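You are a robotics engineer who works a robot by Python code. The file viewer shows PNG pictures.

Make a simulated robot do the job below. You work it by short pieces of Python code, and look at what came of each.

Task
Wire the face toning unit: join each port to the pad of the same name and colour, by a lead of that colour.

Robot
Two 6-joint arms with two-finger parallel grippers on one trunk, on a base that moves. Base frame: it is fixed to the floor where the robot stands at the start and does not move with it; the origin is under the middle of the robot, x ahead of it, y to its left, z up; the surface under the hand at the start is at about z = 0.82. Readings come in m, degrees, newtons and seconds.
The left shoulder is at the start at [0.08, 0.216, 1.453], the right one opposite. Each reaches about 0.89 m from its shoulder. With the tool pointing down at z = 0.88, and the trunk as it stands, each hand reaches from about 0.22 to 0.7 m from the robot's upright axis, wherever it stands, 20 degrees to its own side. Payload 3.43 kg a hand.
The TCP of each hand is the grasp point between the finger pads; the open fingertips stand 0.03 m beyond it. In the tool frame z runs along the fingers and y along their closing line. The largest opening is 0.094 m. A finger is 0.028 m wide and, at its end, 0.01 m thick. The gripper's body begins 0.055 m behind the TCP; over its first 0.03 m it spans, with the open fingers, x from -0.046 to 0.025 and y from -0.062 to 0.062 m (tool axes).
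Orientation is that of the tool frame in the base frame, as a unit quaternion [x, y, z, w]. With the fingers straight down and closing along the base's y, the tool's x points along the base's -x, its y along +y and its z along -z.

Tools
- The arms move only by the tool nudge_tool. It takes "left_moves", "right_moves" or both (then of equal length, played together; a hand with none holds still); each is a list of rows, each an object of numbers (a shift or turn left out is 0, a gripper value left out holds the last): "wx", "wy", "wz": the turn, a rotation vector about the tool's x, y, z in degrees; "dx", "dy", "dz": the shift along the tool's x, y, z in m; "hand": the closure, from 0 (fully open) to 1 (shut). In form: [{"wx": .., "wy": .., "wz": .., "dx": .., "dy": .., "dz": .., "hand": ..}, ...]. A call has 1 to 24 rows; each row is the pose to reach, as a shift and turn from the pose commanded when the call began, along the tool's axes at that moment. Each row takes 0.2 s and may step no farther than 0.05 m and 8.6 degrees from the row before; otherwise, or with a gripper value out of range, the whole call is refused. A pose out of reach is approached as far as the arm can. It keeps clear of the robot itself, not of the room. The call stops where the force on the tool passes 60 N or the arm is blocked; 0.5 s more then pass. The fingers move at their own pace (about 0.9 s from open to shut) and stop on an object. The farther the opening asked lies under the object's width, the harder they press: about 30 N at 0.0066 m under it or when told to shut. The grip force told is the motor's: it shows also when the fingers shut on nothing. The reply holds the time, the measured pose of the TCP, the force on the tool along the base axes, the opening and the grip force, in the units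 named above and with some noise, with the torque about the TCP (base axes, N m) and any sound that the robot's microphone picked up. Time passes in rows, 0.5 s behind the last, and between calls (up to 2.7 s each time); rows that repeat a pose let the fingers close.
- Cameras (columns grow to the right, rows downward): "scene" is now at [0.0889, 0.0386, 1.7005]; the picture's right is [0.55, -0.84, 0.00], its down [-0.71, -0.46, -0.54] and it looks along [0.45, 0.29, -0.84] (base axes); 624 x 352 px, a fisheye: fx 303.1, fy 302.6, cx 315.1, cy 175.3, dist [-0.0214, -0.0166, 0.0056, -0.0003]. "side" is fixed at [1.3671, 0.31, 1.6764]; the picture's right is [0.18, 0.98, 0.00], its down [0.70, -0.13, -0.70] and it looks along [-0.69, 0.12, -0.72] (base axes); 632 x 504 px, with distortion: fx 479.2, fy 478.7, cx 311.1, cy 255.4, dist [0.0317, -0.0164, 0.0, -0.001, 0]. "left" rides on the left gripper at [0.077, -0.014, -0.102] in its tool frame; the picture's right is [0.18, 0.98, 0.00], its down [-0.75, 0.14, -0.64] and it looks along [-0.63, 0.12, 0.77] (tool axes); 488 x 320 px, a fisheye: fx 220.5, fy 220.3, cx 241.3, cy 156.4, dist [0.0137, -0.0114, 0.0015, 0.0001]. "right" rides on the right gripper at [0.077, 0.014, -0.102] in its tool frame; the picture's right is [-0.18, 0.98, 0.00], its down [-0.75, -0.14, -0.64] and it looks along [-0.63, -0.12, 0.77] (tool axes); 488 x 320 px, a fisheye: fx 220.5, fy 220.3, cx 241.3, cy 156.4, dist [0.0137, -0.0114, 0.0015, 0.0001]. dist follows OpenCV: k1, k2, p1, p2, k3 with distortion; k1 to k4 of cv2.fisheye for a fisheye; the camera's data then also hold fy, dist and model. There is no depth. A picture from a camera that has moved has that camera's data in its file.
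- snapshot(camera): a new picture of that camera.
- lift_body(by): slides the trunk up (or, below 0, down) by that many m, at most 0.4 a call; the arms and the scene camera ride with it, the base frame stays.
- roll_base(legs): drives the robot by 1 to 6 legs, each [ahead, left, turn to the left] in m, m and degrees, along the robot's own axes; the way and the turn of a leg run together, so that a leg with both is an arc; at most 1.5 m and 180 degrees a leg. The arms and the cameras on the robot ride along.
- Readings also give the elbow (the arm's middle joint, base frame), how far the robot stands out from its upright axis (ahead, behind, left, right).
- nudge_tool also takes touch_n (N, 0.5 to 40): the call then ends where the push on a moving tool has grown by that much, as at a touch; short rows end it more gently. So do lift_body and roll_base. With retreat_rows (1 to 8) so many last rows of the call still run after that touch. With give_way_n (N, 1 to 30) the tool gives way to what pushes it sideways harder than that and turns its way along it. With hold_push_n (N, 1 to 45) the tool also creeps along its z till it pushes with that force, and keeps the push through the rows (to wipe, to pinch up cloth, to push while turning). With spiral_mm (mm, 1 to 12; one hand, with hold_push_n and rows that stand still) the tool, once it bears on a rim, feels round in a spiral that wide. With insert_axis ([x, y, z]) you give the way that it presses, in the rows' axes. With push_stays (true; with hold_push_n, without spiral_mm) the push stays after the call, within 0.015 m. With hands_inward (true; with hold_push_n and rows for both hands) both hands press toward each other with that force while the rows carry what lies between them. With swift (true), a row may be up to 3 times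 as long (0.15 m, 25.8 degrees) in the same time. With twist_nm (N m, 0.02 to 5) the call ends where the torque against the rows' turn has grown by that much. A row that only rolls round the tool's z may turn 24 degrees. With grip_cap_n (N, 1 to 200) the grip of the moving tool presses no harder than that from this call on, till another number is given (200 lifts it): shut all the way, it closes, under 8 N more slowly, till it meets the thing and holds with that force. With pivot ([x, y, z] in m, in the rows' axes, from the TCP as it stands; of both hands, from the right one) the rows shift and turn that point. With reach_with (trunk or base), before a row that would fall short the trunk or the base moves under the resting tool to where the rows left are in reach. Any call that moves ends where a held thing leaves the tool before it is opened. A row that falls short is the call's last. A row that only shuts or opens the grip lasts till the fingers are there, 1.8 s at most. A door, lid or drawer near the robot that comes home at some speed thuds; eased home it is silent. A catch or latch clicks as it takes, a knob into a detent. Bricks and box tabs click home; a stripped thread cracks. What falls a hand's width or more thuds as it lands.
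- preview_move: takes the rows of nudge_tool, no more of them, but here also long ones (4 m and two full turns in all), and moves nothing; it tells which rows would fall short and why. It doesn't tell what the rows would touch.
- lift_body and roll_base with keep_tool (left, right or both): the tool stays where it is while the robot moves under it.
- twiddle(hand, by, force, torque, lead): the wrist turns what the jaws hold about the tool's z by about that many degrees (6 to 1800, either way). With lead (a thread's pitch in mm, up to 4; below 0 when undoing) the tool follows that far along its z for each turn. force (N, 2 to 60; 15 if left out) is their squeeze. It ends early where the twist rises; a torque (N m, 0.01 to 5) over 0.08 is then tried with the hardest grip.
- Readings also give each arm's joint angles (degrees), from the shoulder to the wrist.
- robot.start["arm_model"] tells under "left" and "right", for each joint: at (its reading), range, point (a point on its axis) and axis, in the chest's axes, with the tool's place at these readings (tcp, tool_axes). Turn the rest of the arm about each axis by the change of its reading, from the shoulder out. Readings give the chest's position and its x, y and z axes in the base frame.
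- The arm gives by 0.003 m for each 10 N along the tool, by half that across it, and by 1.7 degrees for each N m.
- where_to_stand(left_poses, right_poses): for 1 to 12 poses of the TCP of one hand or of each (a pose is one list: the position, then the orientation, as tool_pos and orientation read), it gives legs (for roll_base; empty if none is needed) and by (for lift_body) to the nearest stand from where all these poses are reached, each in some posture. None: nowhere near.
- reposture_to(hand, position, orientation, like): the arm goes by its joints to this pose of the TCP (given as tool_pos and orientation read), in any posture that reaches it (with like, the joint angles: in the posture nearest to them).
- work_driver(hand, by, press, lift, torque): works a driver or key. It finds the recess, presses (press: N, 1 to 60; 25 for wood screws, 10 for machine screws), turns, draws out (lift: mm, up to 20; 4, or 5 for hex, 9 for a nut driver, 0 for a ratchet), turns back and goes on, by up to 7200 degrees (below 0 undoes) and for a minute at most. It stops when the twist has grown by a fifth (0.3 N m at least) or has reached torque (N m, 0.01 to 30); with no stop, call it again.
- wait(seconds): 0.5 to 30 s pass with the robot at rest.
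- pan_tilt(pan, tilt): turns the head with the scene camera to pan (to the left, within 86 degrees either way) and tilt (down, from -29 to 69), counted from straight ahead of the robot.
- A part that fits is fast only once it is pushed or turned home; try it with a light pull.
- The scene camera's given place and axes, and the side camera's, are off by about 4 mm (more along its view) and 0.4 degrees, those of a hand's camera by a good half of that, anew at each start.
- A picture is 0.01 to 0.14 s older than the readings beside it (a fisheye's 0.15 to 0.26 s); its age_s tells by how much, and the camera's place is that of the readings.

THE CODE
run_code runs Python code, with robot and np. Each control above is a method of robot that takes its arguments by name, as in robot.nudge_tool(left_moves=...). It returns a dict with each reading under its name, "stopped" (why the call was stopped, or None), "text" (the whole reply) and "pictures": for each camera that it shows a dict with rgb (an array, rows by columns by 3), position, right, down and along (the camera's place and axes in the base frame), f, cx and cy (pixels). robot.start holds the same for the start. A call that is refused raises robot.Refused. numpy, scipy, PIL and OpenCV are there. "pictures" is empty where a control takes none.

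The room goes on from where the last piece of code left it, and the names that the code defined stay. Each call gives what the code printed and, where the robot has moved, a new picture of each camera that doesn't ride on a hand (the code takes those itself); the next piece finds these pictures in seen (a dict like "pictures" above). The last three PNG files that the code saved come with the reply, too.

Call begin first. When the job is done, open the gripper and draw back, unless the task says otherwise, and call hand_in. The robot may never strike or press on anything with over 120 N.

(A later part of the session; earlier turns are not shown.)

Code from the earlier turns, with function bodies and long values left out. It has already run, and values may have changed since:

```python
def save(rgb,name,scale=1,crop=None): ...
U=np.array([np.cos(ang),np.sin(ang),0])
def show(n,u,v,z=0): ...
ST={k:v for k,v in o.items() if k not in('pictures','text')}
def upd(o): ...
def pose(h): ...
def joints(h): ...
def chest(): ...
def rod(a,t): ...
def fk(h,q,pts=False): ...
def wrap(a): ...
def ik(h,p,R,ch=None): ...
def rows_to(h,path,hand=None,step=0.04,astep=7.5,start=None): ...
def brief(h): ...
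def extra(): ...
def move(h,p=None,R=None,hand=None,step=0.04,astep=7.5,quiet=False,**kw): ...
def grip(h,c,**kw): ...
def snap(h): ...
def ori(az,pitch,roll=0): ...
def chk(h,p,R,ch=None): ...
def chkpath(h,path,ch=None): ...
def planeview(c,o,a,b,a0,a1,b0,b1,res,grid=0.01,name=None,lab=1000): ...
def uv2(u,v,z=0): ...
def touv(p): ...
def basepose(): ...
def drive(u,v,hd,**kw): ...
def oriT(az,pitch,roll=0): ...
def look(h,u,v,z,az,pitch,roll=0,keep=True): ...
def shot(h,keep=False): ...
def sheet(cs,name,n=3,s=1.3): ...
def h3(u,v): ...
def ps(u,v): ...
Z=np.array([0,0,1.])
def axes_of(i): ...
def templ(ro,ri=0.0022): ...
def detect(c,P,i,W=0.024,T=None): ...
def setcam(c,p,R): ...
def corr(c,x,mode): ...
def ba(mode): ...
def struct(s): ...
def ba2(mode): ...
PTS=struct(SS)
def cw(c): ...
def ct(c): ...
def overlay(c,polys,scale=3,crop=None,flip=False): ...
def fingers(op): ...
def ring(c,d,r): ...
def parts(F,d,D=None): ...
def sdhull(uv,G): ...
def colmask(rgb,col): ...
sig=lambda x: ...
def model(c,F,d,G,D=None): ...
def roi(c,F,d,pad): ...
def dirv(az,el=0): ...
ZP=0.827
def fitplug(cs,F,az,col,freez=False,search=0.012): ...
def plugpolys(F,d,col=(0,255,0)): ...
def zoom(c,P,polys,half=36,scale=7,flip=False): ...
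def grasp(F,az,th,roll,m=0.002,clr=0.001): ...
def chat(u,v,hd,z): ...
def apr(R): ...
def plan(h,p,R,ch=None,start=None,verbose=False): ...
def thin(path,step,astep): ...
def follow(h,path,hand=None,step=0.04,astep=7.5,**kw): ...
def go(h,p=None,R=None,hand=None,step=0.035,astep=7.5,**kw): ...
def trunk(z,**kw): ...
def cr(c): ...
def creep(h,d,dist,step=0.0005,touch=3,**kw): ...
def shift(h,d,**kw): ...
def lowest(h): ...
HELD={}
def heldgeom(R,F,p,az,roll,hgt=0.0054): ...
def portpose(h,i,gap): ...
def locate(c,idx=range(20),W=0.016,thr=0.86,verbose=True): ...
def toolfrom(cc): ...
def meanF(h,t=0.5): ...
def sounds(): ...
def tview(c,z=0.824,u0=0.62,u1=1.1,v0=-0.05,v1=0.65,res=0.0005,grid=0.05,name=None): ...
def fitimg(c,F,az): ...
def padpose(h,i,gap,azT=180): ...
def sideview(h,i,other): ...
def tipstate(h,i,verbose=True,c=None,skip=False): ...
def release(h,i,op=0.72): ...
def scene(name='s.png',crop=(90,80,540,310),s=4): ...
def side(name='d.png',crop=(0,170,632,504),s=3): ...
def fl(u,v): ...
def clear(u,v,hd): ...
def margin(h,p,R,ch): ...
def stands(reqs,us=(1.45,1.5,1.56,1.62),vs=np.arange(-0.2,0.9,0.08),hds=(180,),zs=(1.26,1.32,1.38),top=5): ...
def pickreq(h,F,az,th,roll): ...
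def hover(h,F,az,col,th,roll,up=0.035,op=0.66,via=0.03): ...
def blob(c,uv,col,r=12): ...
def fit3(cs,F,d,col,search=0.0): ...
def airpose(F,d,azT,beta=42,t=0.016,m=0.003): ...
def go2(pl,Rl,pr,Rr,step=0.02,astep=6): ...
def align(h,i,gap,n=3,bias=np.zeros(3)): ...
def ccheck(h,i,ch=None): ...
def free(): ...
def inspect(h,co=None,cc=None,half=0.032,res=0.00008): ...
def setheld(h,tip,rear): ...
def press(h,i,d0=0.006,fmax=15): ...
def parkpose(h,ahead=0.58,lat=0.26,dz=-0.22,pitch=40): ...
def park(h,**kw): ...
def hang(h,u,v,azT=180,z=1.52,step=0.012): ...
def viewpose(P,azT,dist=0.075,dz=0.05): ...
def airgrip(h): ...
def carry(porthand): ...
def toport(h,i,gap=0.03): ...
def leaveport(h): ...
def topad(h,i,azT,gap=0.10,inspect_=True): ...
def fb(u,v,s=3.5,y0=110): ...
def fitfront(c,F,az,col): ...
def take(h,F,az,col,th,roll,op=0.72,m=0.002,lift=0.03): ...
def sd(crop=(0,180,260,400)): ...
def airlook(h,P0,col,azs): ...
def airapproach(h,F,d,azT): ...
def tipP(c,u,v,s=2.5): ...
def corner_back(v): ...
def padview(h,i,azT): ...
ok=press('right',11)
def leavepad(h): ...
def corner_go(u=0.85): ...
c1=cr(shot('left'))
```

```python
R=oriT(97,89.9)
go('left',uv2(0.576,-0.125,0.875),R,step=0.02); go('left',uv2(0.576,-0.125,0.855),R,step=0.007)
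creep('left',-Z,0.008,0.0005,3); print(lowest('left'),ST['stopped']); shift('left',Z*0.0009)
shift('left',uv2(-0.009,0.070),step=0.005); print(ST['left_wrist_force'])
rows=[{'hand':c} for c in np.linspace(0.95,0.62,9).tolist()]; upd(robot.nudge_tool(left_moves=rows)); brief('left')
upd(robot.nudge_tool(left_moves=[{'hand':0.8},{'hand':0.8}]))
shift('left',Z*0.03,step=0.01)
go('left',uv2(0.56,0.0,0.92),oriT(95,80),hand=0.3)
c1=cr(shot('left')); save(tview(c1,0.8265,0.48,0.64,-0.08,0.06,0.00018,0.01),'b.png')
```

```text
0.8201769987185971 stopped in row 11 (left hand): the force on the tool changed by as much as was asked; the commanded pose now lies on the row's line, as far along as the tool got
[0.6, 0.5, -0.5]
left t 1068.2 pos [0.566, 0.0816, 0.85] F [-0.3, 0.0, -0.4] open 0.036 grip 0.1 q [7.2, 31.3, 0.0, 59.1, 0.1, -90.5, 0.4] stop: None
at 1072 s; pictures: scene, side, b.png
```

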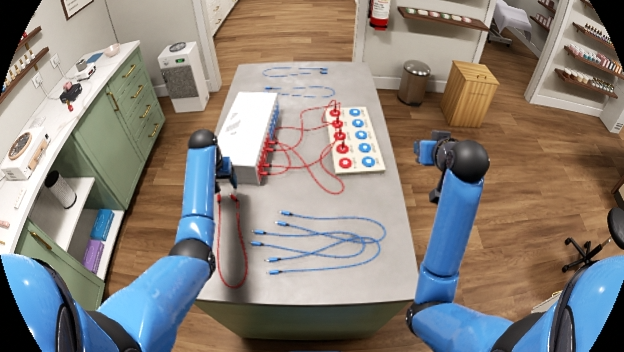

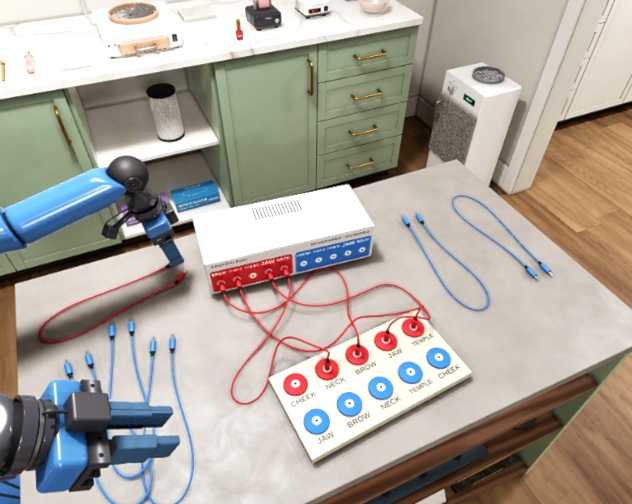

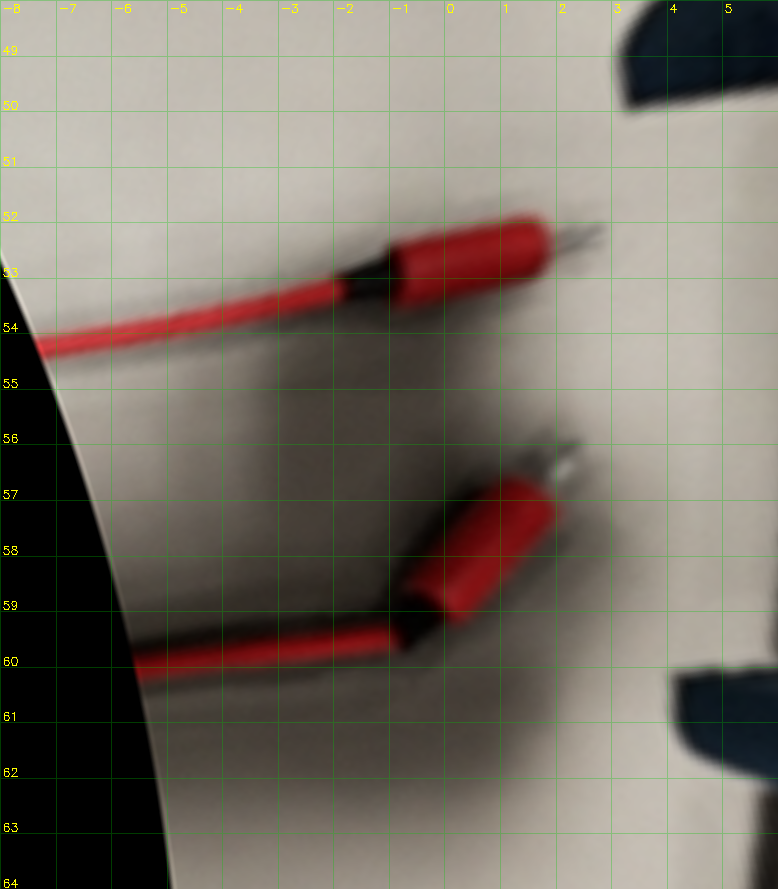

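```python
F,az,c=hover('left',uv2(0.5235,0.016,ZP),102+13.6,'r',70,0,via=0.0)
save(take('left',F,az,'r',70,0),'b.png'); brief('left')
for p,R in [(uv2(0.57,-0.06,1.0),oriT(95,50)),(uv2(0.58,-0.10,1.22),oriT(90,15)),(uv2(0.58,-0.12,1.45),oriT(90,-20)),(uv2(0.60,-0.10,1.53),oriT(90,-20))]:
    go('left',p,R,step=0.012)
trunk(1.45)
go('right',uv2(1.02,-0.2,1.05),oriT(115,48),hand=0.0)
p,R=hang('left',0.755,0.01,90,1.58); go('left',p,R,step=0.006); upd(robot.wait(seconds=3))
p,R=hang('left',0.755,0.01,90,1.516); go('left',p,R,step=0.005); upd(robot.wait(seconds=2))
P0=uv2(0.755,0.01,0.865); print([chk('right',*viewpose(P0,a)) for a in(80,110,145)])
p,R=viewpose(P0,110,0.09); go('right',p,R)
c=shot('right'); save(c['rgb'][::-1,::-1],'a.png',2.5)
```

```text
plug [0.5061 0.1369 0.827 ] az 113.6 err 0.21
touch at 0.8203 stopped [-0.6, 0.4, 0.7]
  >> left_mean force: [-0.05, -0.02, 0.19] | right_mean force: [-0.1, -0.21, -0.08] | left joints allow a turn about the tool's z of: [170.0, -170.0] | stops so far: 1
left t 1082.2 pos [0.5168, 0.1162, 0.8533] F [0.0, 0.1, 0.0] open 0.0107 grip 30.1 q [10.5, 27.7, 0.0, 63.6, -0.1, -71.6, -0.5] stop: None
held (array([-0.0139,  0.    ,  0.0345]), array([-0.9391,  0.    ,  0.3437])) daz 0.6 err 0.19 front 1.8 moved [-0.   1.2 -1. ]
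left t 1084.2 pos [0.5156, 0.1158, 0.8829] F [-0.5, -0.2, 0.5] open 0.0107 grip 30.0 q [10.6, 27.2, 0.0, 69.7, 0.0, -77.3, -0.6] stop: None
[(np.float64(47.5), array([-42.,  31.,   0.,  50., -38., -58.,  66.])), (np.float64(66.7), array([-31.,  19.,   0.,  69., -10., -46.,  15.])), (np.float64(57.1), array([-16.,  25.,   0.,  59.,  32., -53., -51.]))]
at 1124 s; pictures: scene, side, b.png, a.png
```

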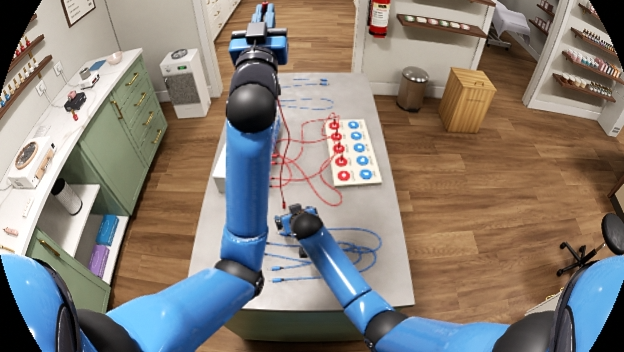

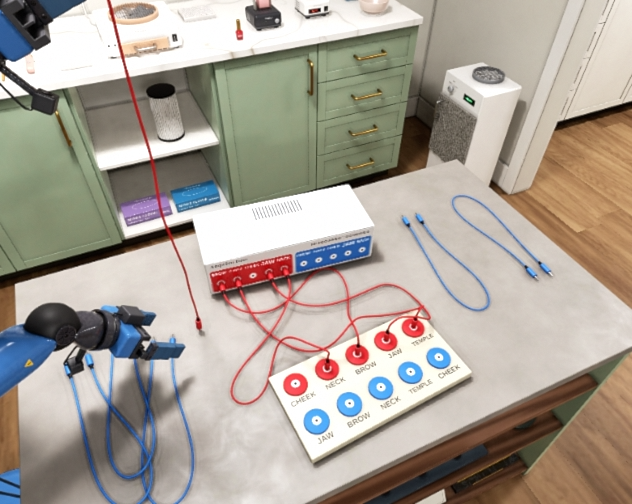

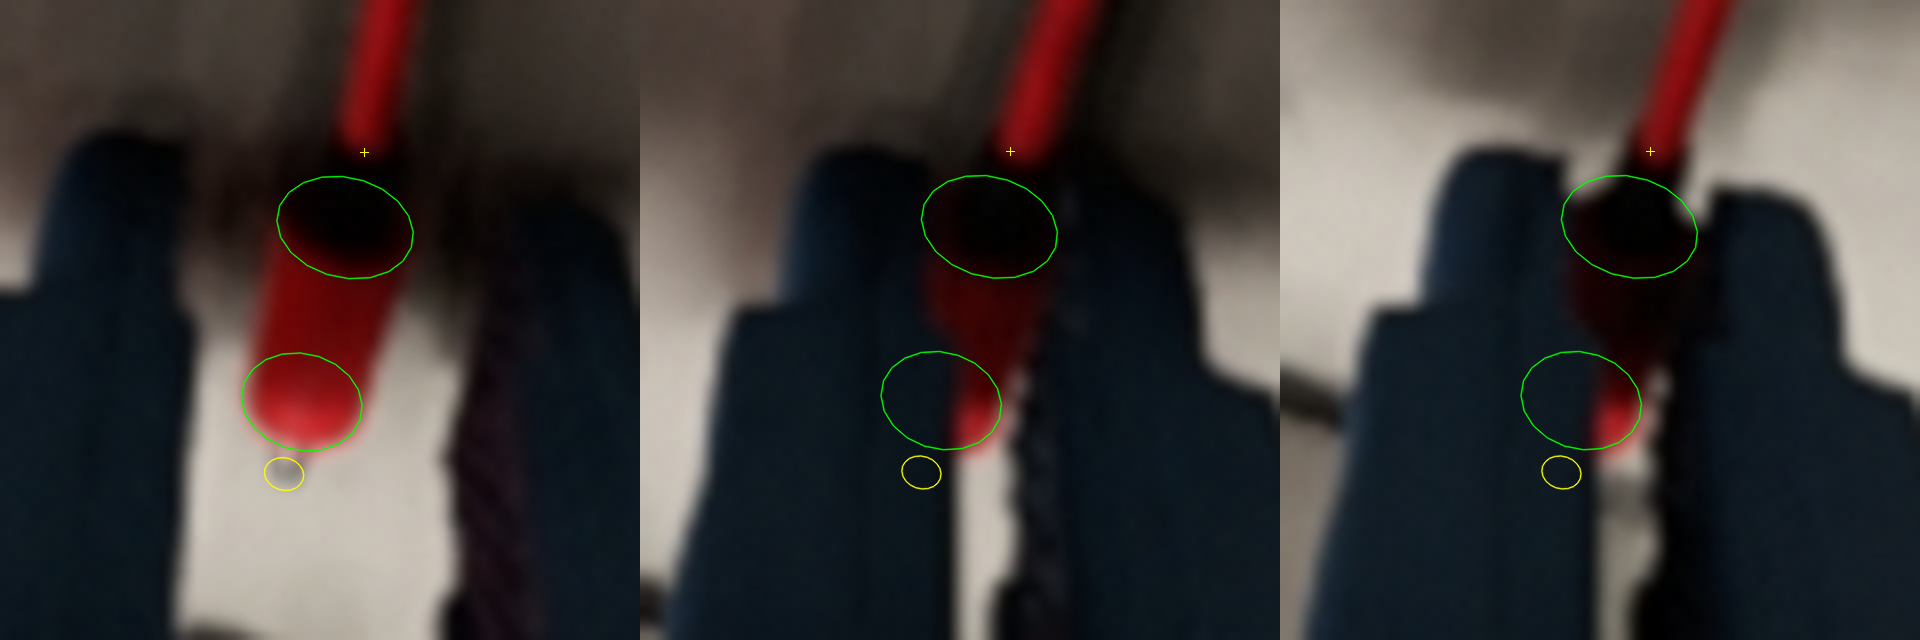

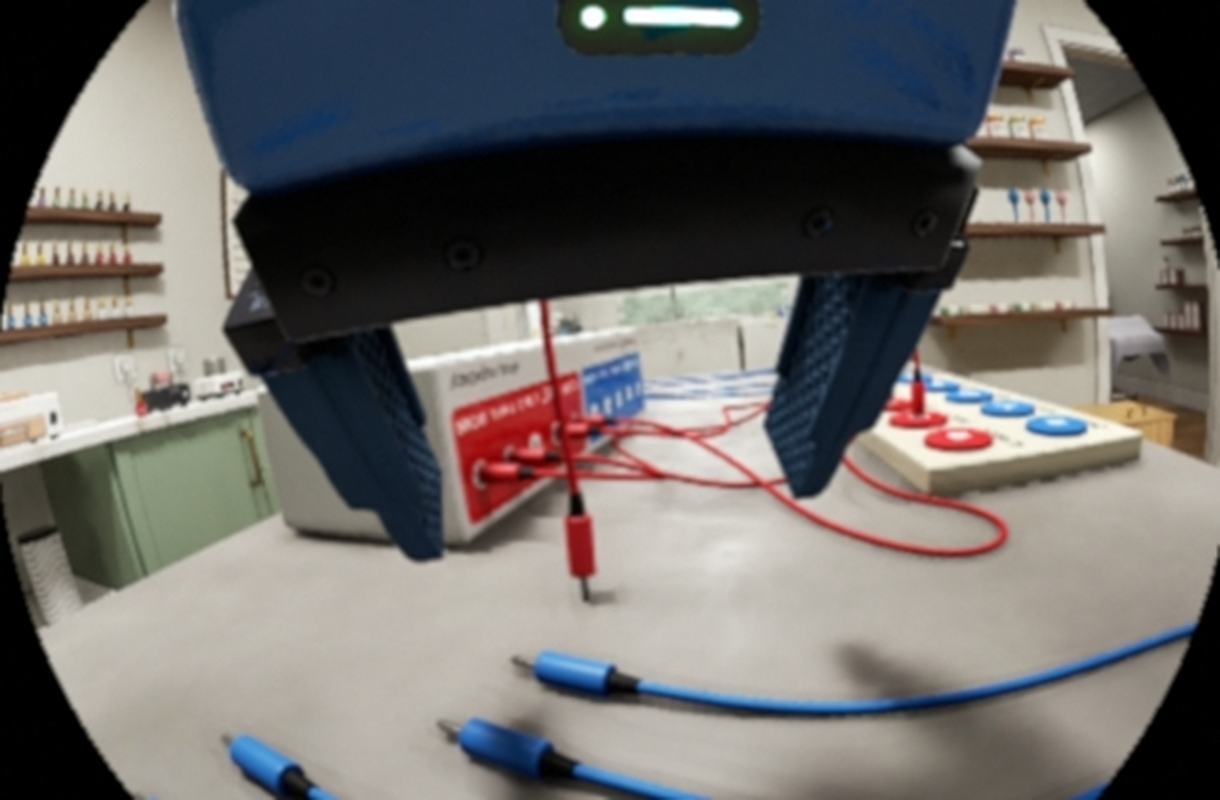

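```python
P0=tipP(c,586,599); print(touv(P0))
F,d,im=airlook('right',P0,'r',(75,140))
save(np.hstack([im,airapproach('right',F,d,110)]),'a.png')
```

```text
[0.7456 0.0111 0.847 ]
[0.7475 0.0101 0.847 ] [array([0.2, 0.4]), array([ 0. , -0.4])]
F [0.7471 0.0084 0.8366] d [-0.0164 -0.1091 -0.9939] err 0.18
at 1133 s; pictures: scene, side, a.png
```

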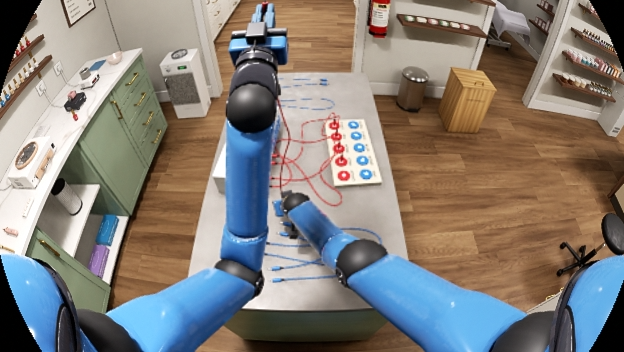

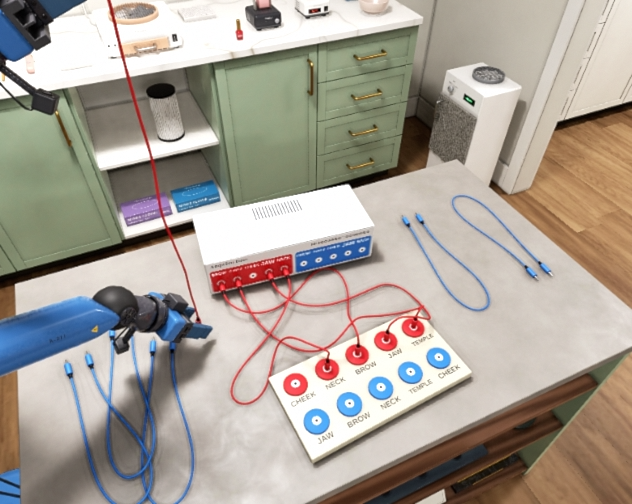

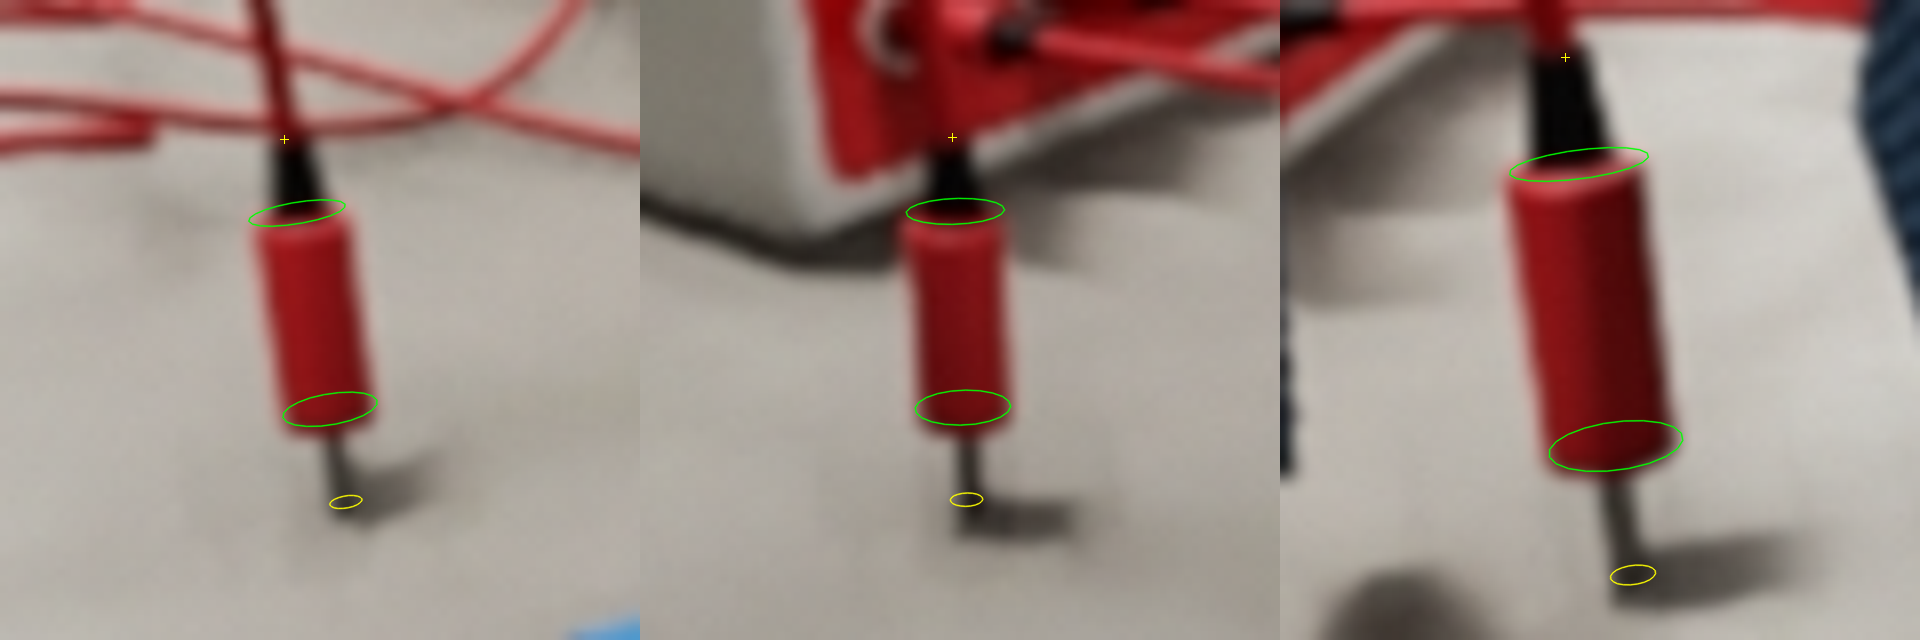

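```python
save(airgrip('right'),'b.png')
print(HELD)
brief('right');brief('left')
```

```text
>> left_mean force: [0.18, 0.04, -0.1] | right_mean force: [0.09, -0.01, -0.1] | right joints allow a turn about the tool's z of: [160.0, -190.0] | stops so far: 1
right t 1135.8 pos [0.7325, 0.1735, 0.8734] F [0.4, -0.4, -0.7] open 0.0108 grip 29.6 q [-29.2, 40.7, 0.0, 25.0, -5.9, -28.7, 14.2] stop: None
{'left': (array([-0.0139,  0.    ,  0.0345]), array([-0.9391,  0.    ,  0.3437])), 'right': (array([0.0107, 0.    , 0.0379]), array([0.682 , 0.    , 0.7314]))}
right t 1136.4 pos [0.7325, 0.1735, 0.8734] F [-0.3, -0.2, 0.1] open 0.0108 grip 30.1 q [-29.2, 40.7, 0.0, 25.0, -5.9, -28.6, 14.2] stop: None
left t 1136.4 pos [0.7388, 0.1608, 1.5067] F [-0.1, -0.4, 0.3] open 0.0108 grip 30.2 q [-17.6, 32.5, 0.0, 121.8, -23.7, -45.8, 10.7] stop: None
at 1136 s; pictures: scene, side, b.png
```

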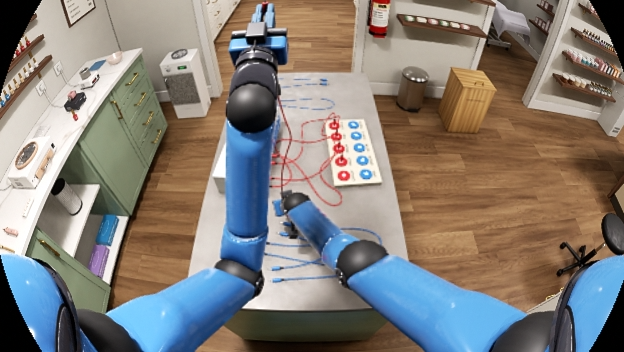

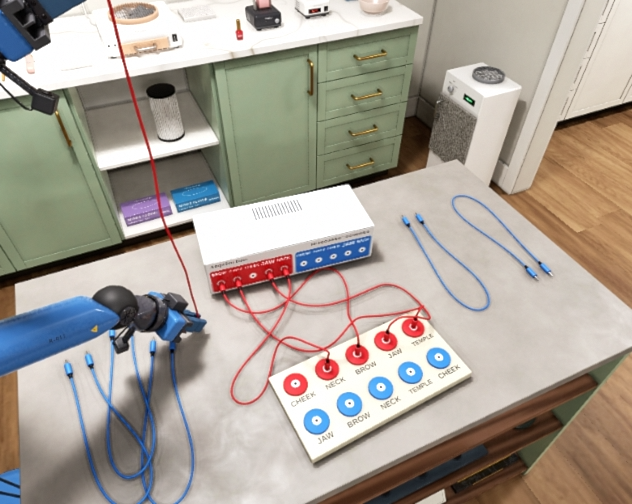

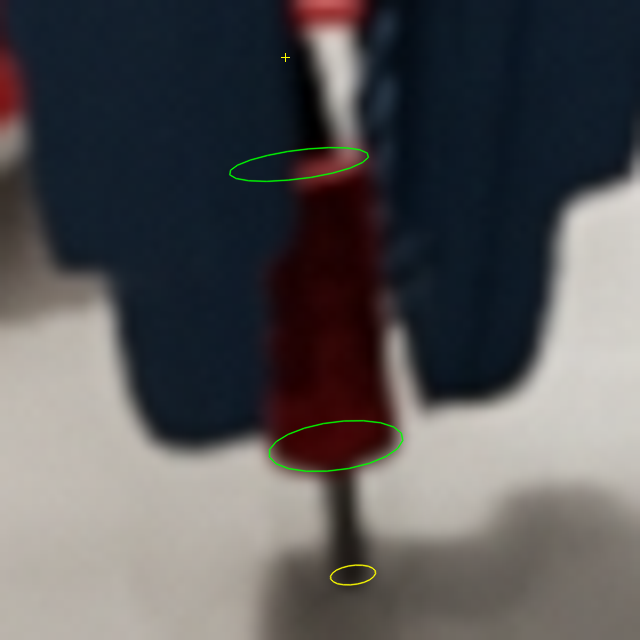

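```python
import inspect as _insp
carry('left')
c=scene('a.png',crop=(90,0,540,310),s=2.5)
corner_back(0.26)
brief('left');brief('right')
```

```text
>> stops so far: 1
base [ 1.583 -0.678 89.886] odo [1.6961, -0.2924, 103.7] chest [1.6978, -0.2873, 1.4512] stop None
  >> stops so far: 1
base [  1.577  -0.683 179.55 ] odo [1.6962, -0.2921, -166.7] chest [1.6939, -0.2934, 1.4508] stop None
  >> stops so far: 1
base [   1.58     0.262 -179.972] odo [1.4746, 0.63, -166.1] chest [1.4744, 0.626, 1.4511] stop None
  >> stops so far: 1
base [  1.44    0.26  179.926] odo [1.3416, 0.5947, -166.6] chest [1.3382, 0.5912, 1.4501] stop None
left t 1165.7 pos [0.7524, 0.3688, 1.3702] F [0.8, 0.1, -0.4] open 0.0108 grip 30.3 q [-21.4, 31.2, 0.0, 126.6, -20.2, -89.3, 8.0] stop: None
right t 1165.7 pos [0.7026, 0.6741, 1.3292] F [0.0, 0.2, -0.2] open 0.0108 grip 30.1 q [2.1, 24.0, 0.0, 134.3, 1.7, -93.3, -0.4] stop: None
at 1166 s; pictures: scene, side, a.png
```

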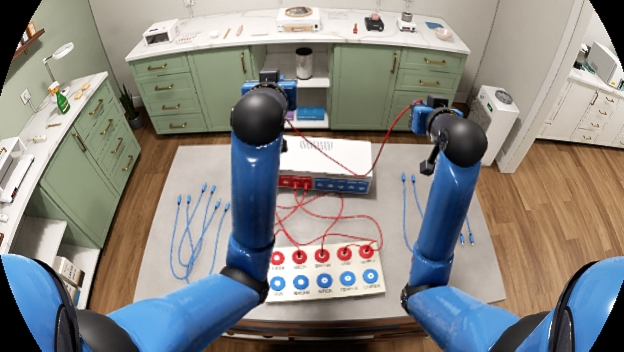

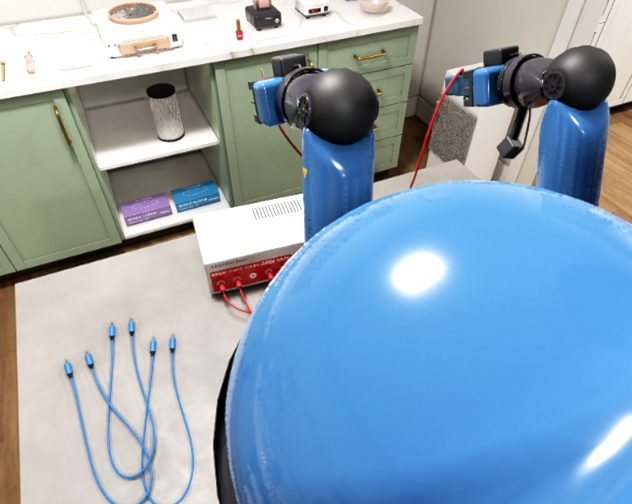

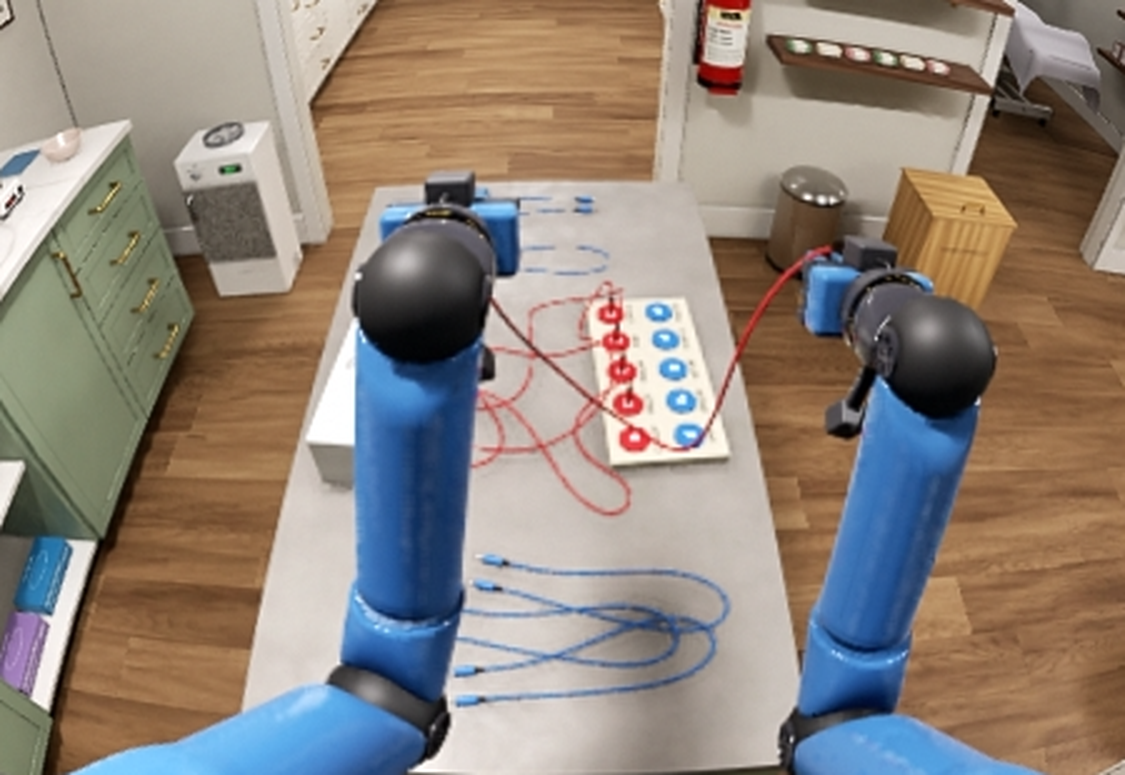

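```python
ccheck('left',2,chat(1.44,0.26,180,1.24))
trunk(1.24)
save(toport('left',2),'a.png',0.9)
brief('left')
```

```text
at depth (np.float64(28.8), array([-10.,  48.,   0.,  58.,  -2., -86.,   4.])) hover (np.float64(17.8), array([-10.,  36.,   0.,  82.,  -2., -97.,   4.]))
at depth (np.float64(29.3), array([-10.,  48.,   0.,  57.,  -1., -86.,   4.])) hover (np.float64(18.2), array([-10.,  36.,   0.,  81.,  -2., -97.,   4.]))
sockets [5, 6, 7, 8, 9] shift mm [-0.1  0.7 -0.2] rms px 0.04
gap 29.4 lateral [ 0.1 -0.9 -0.4] tilt 0.3
left t 1176.8 pos [0.6827, 0.3192, 0.8866] F [-0.5, 0.5, -0.2] open 0.0108 grip 30.1 q [-10.1, 38.9, 0.0, 75.4, -1.7, -94.4, 4.1] stop: None
at 1177 s; pictures: scene, side, a.png
```

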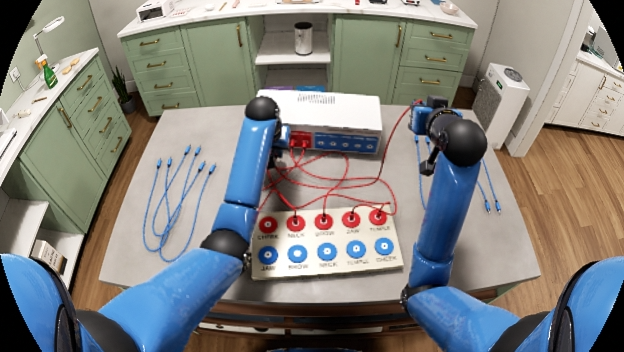

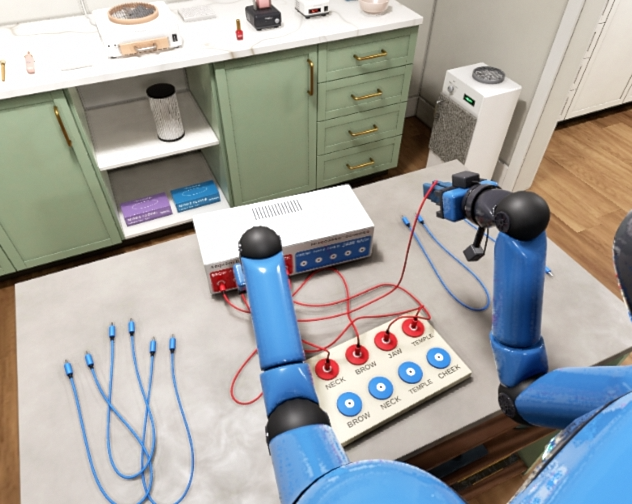

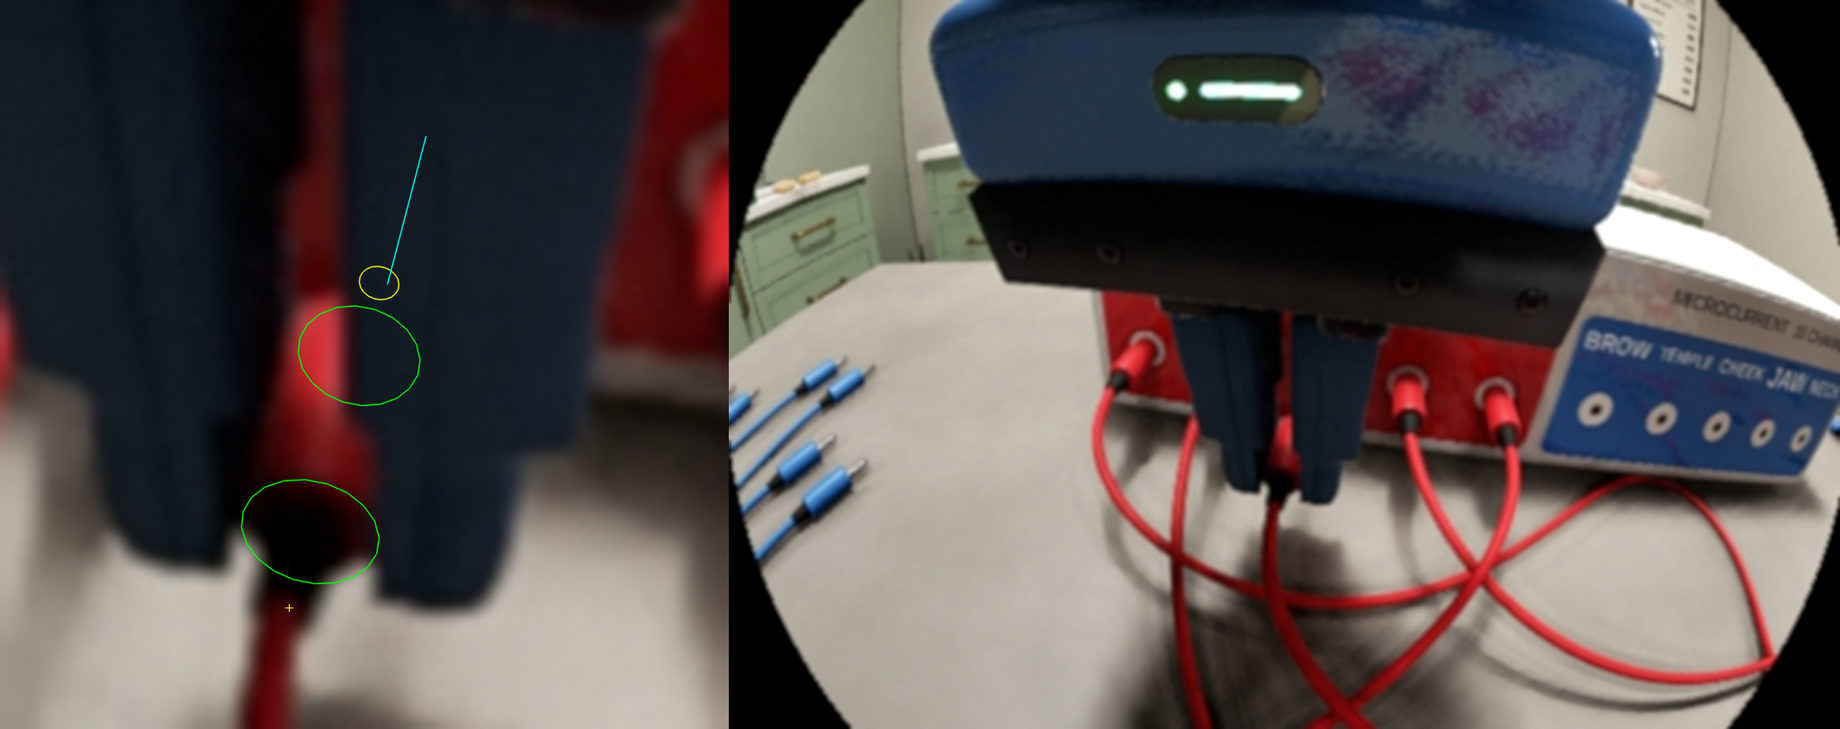

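```python
align('left',2,0.006,3)
ok=press('left',2)
c=shot('left'); save(c['rgb'][::-1,::-1],'a.png',2)
```

```text
sockets [5, 6, 7, 8, 9] shift mm [-0.2  0.7 -0.2] rms px 0.05
gap 29.3 lateral [ 0.1 -0.9 -0.3] tilt 0.3
sockets [5, 6, 7, 8] shift mm [-0.1  0.6  0.4] rms px 0.08
gap 6.5 lateral [ 0.  -0.3  0.8] tilt 0.2
sockets [5, 6, 7, 8] shift mm [ 0.6  0.6 -0.4] rms px 0.12
gap 6.0 lateral [-0.   0.1 -0.6] tilt 0.2
  enter gap -3.5 Fn 4.0 side [-0.1  0.6 -2.2]  []
  push gap -8.3 Fn 10.0 side [-0.1  1.  -1.5]  []
  push gap -12.6 Fn 5.3 side [-0.1  0.5 -1.5] touch ['heard: snap']
  ease gap -13.0 Fn 1.8 side [-0.   0.3 -4.3]  []
  ease gap -13.1 Fn -0.2 side [ 0.  -0.  -4.5]  []
  ease gap -12.8 Fn -3.6 side [ 0.1 -0.5 -3.9]  []
HOLDS
at 1200 s; pictures: scene, side, a.png
```

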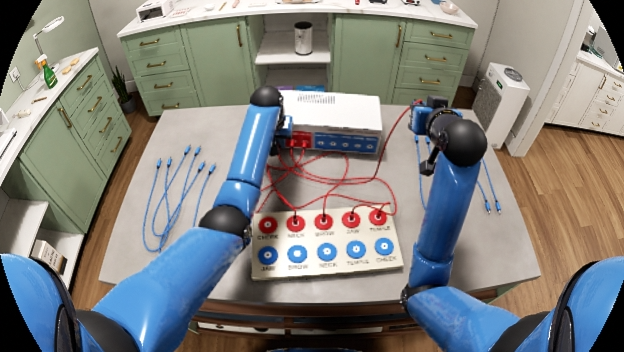

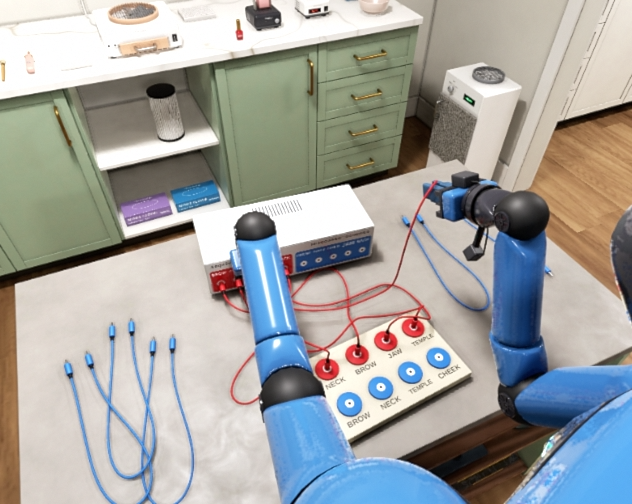

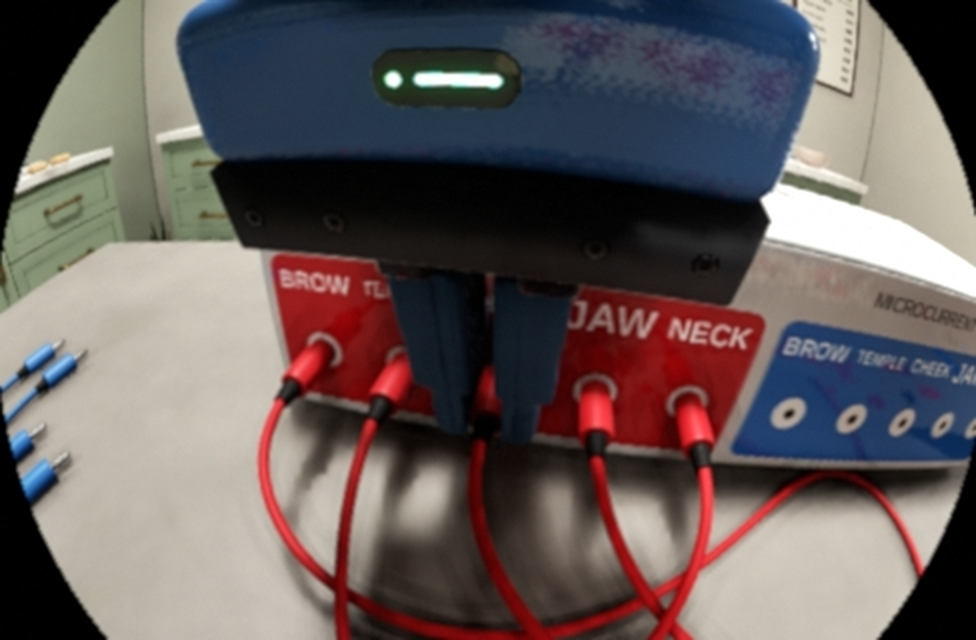

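```python
save(release('left',2,0.78),'a.png')
leaveport('left')
c=shot('left'); save(c['rgb'][::-1,::-1],'b.png',2)
park('left',ahead=0.64,lat=0.26,dz=-0.14,pitch=35)
print(touv(pose('right')[0]),touv(PTS[10]))
c=scene()
```

```text
released 2 []
[0.8426 0.4887 1.1197] [0.959  0.1446 0.8475]
at 1208 s; pictures: scene, side, a.png, b.png, s.png
```

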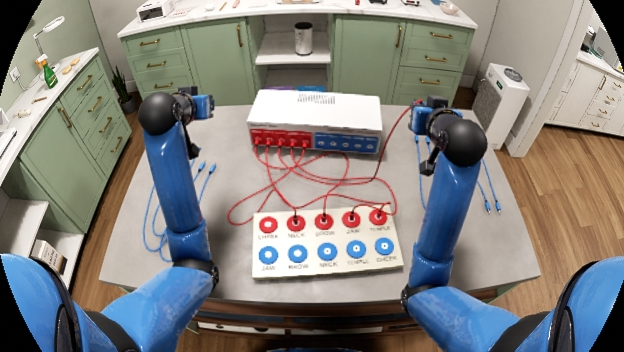

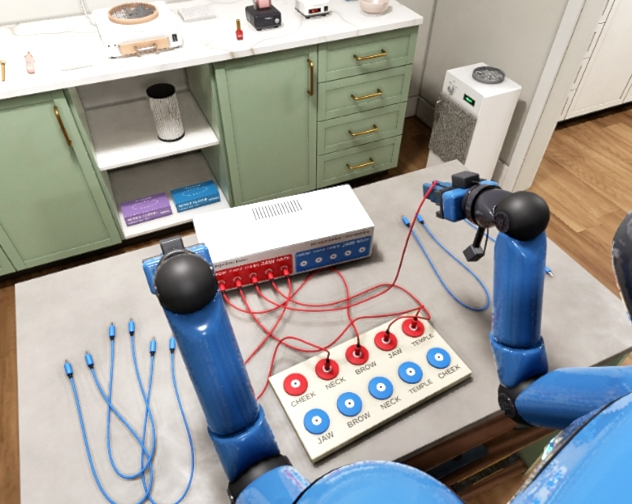

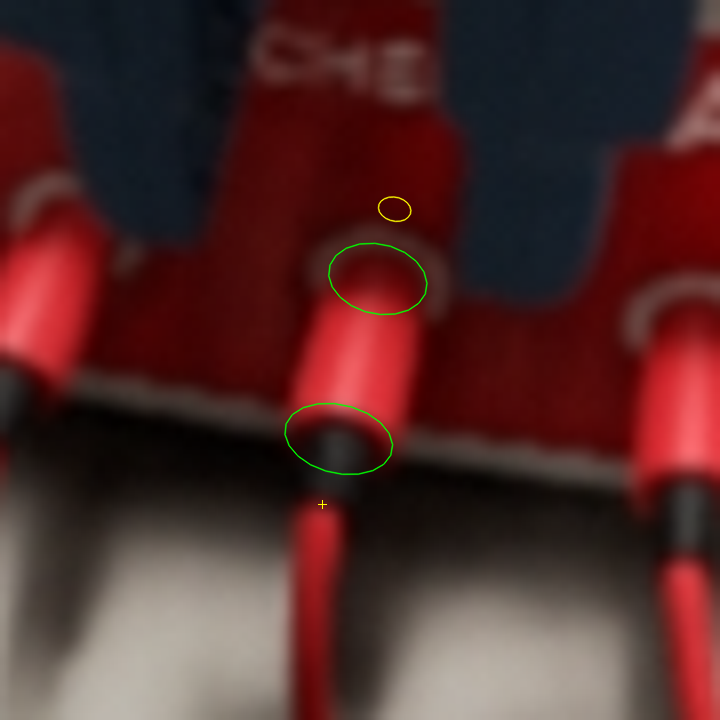

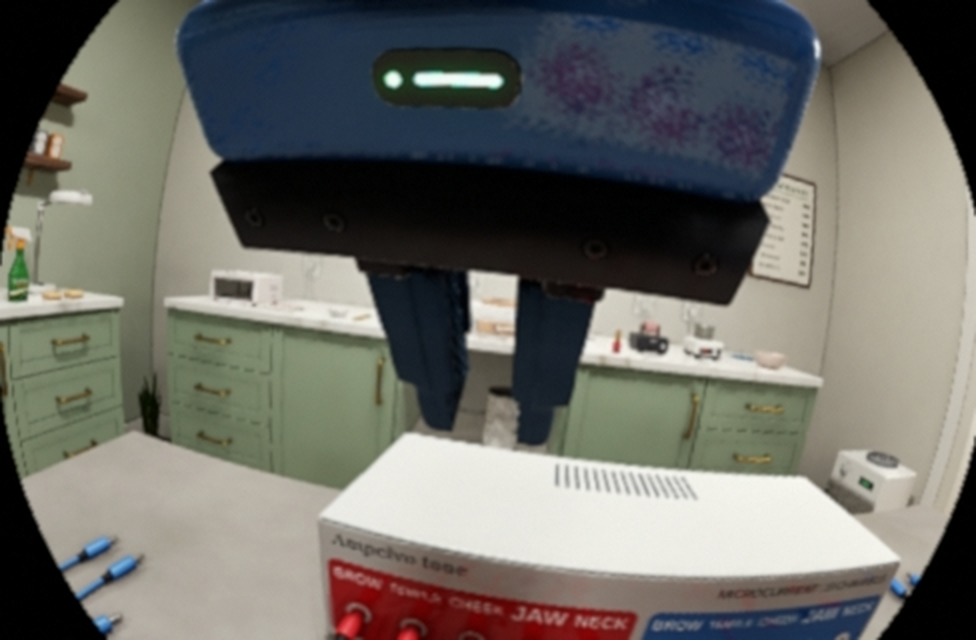

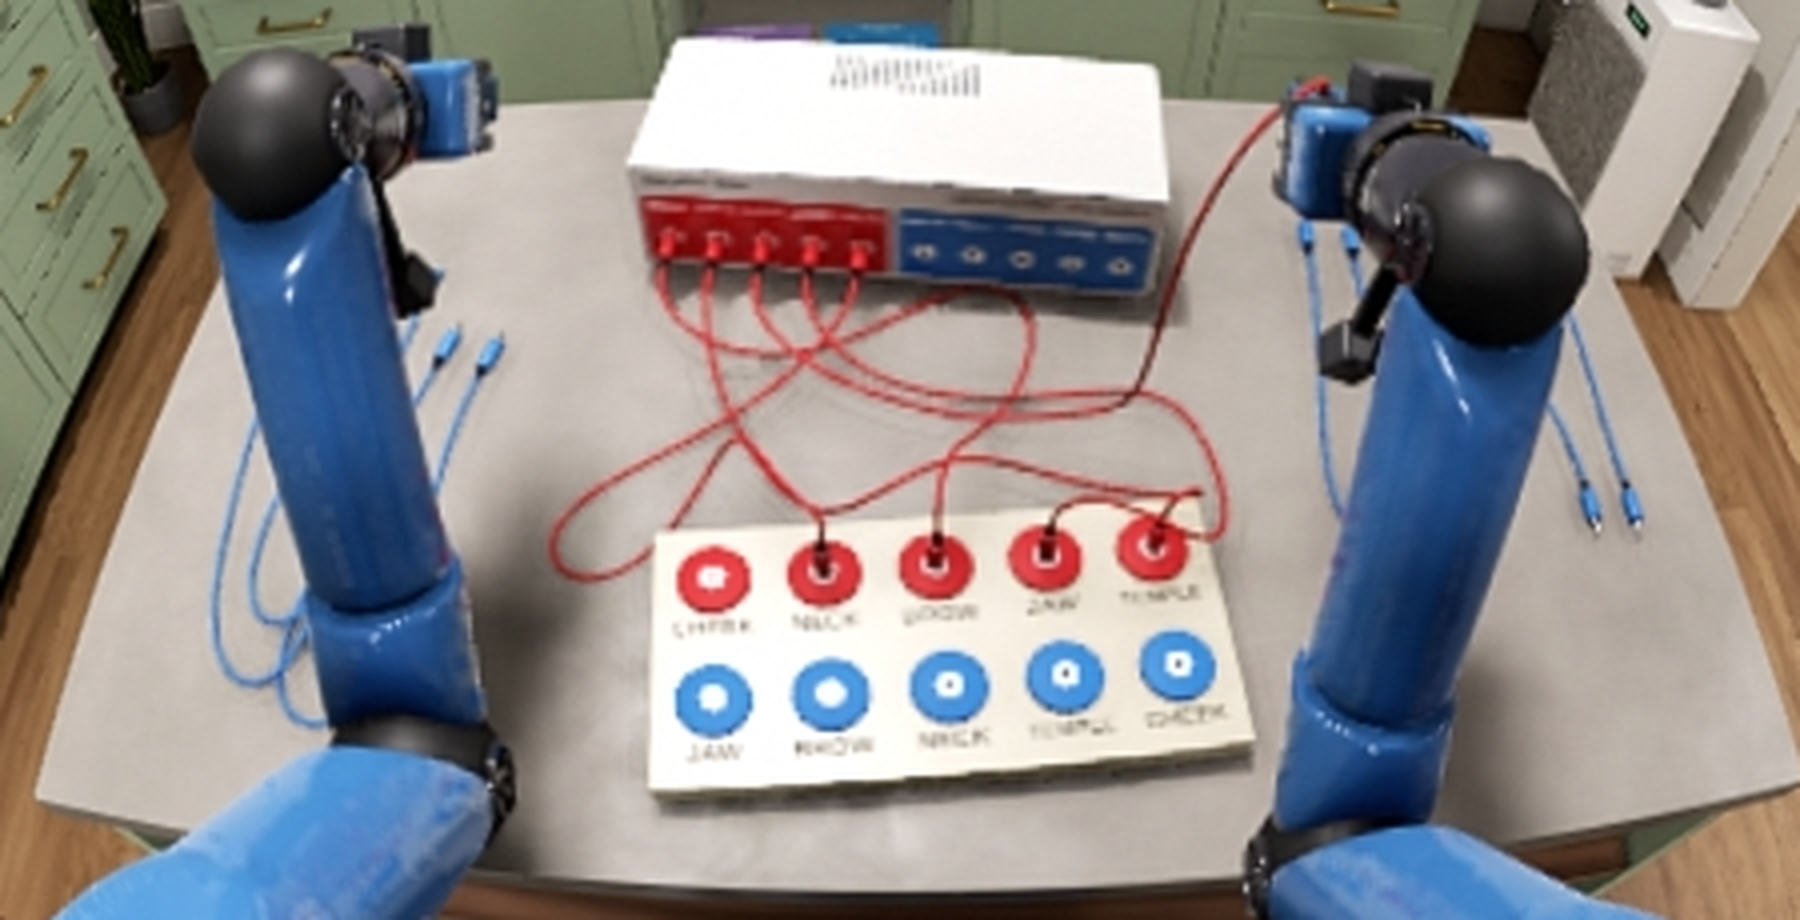

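```python
trunk(1.35)
drive(1.47,0.05,180)
ccheck('right',10)
p,R=padpose('right',10,0.11,180)
print(apr(R),touv(p))
go('right',uv2(0.86,0.14,1.17),ori(193.6,35),step=0.02)
go('right',uv2(0.87,0.10,1.04),R,step=0.012)
c=scene()
```

```text
>> stops so far: 1
base [  1.471   0.047 179.974] odo [1.4169, 0.3913, -166.2] chest [1.419, 0.3912, 1.3491] stop None
at depth (np.float64(34.6), array([-23.,  -9.,   0., 112., -17., -64.,  25.])) hover (np.float64(24.3), array([-23.,  -6.,   0., 123., -16., -77.,  21.]))
[-166.4   47.    -0. ] [0.977  0.1446 1.005 ]
at 1218 s; pictures: scene, side, s.png
```

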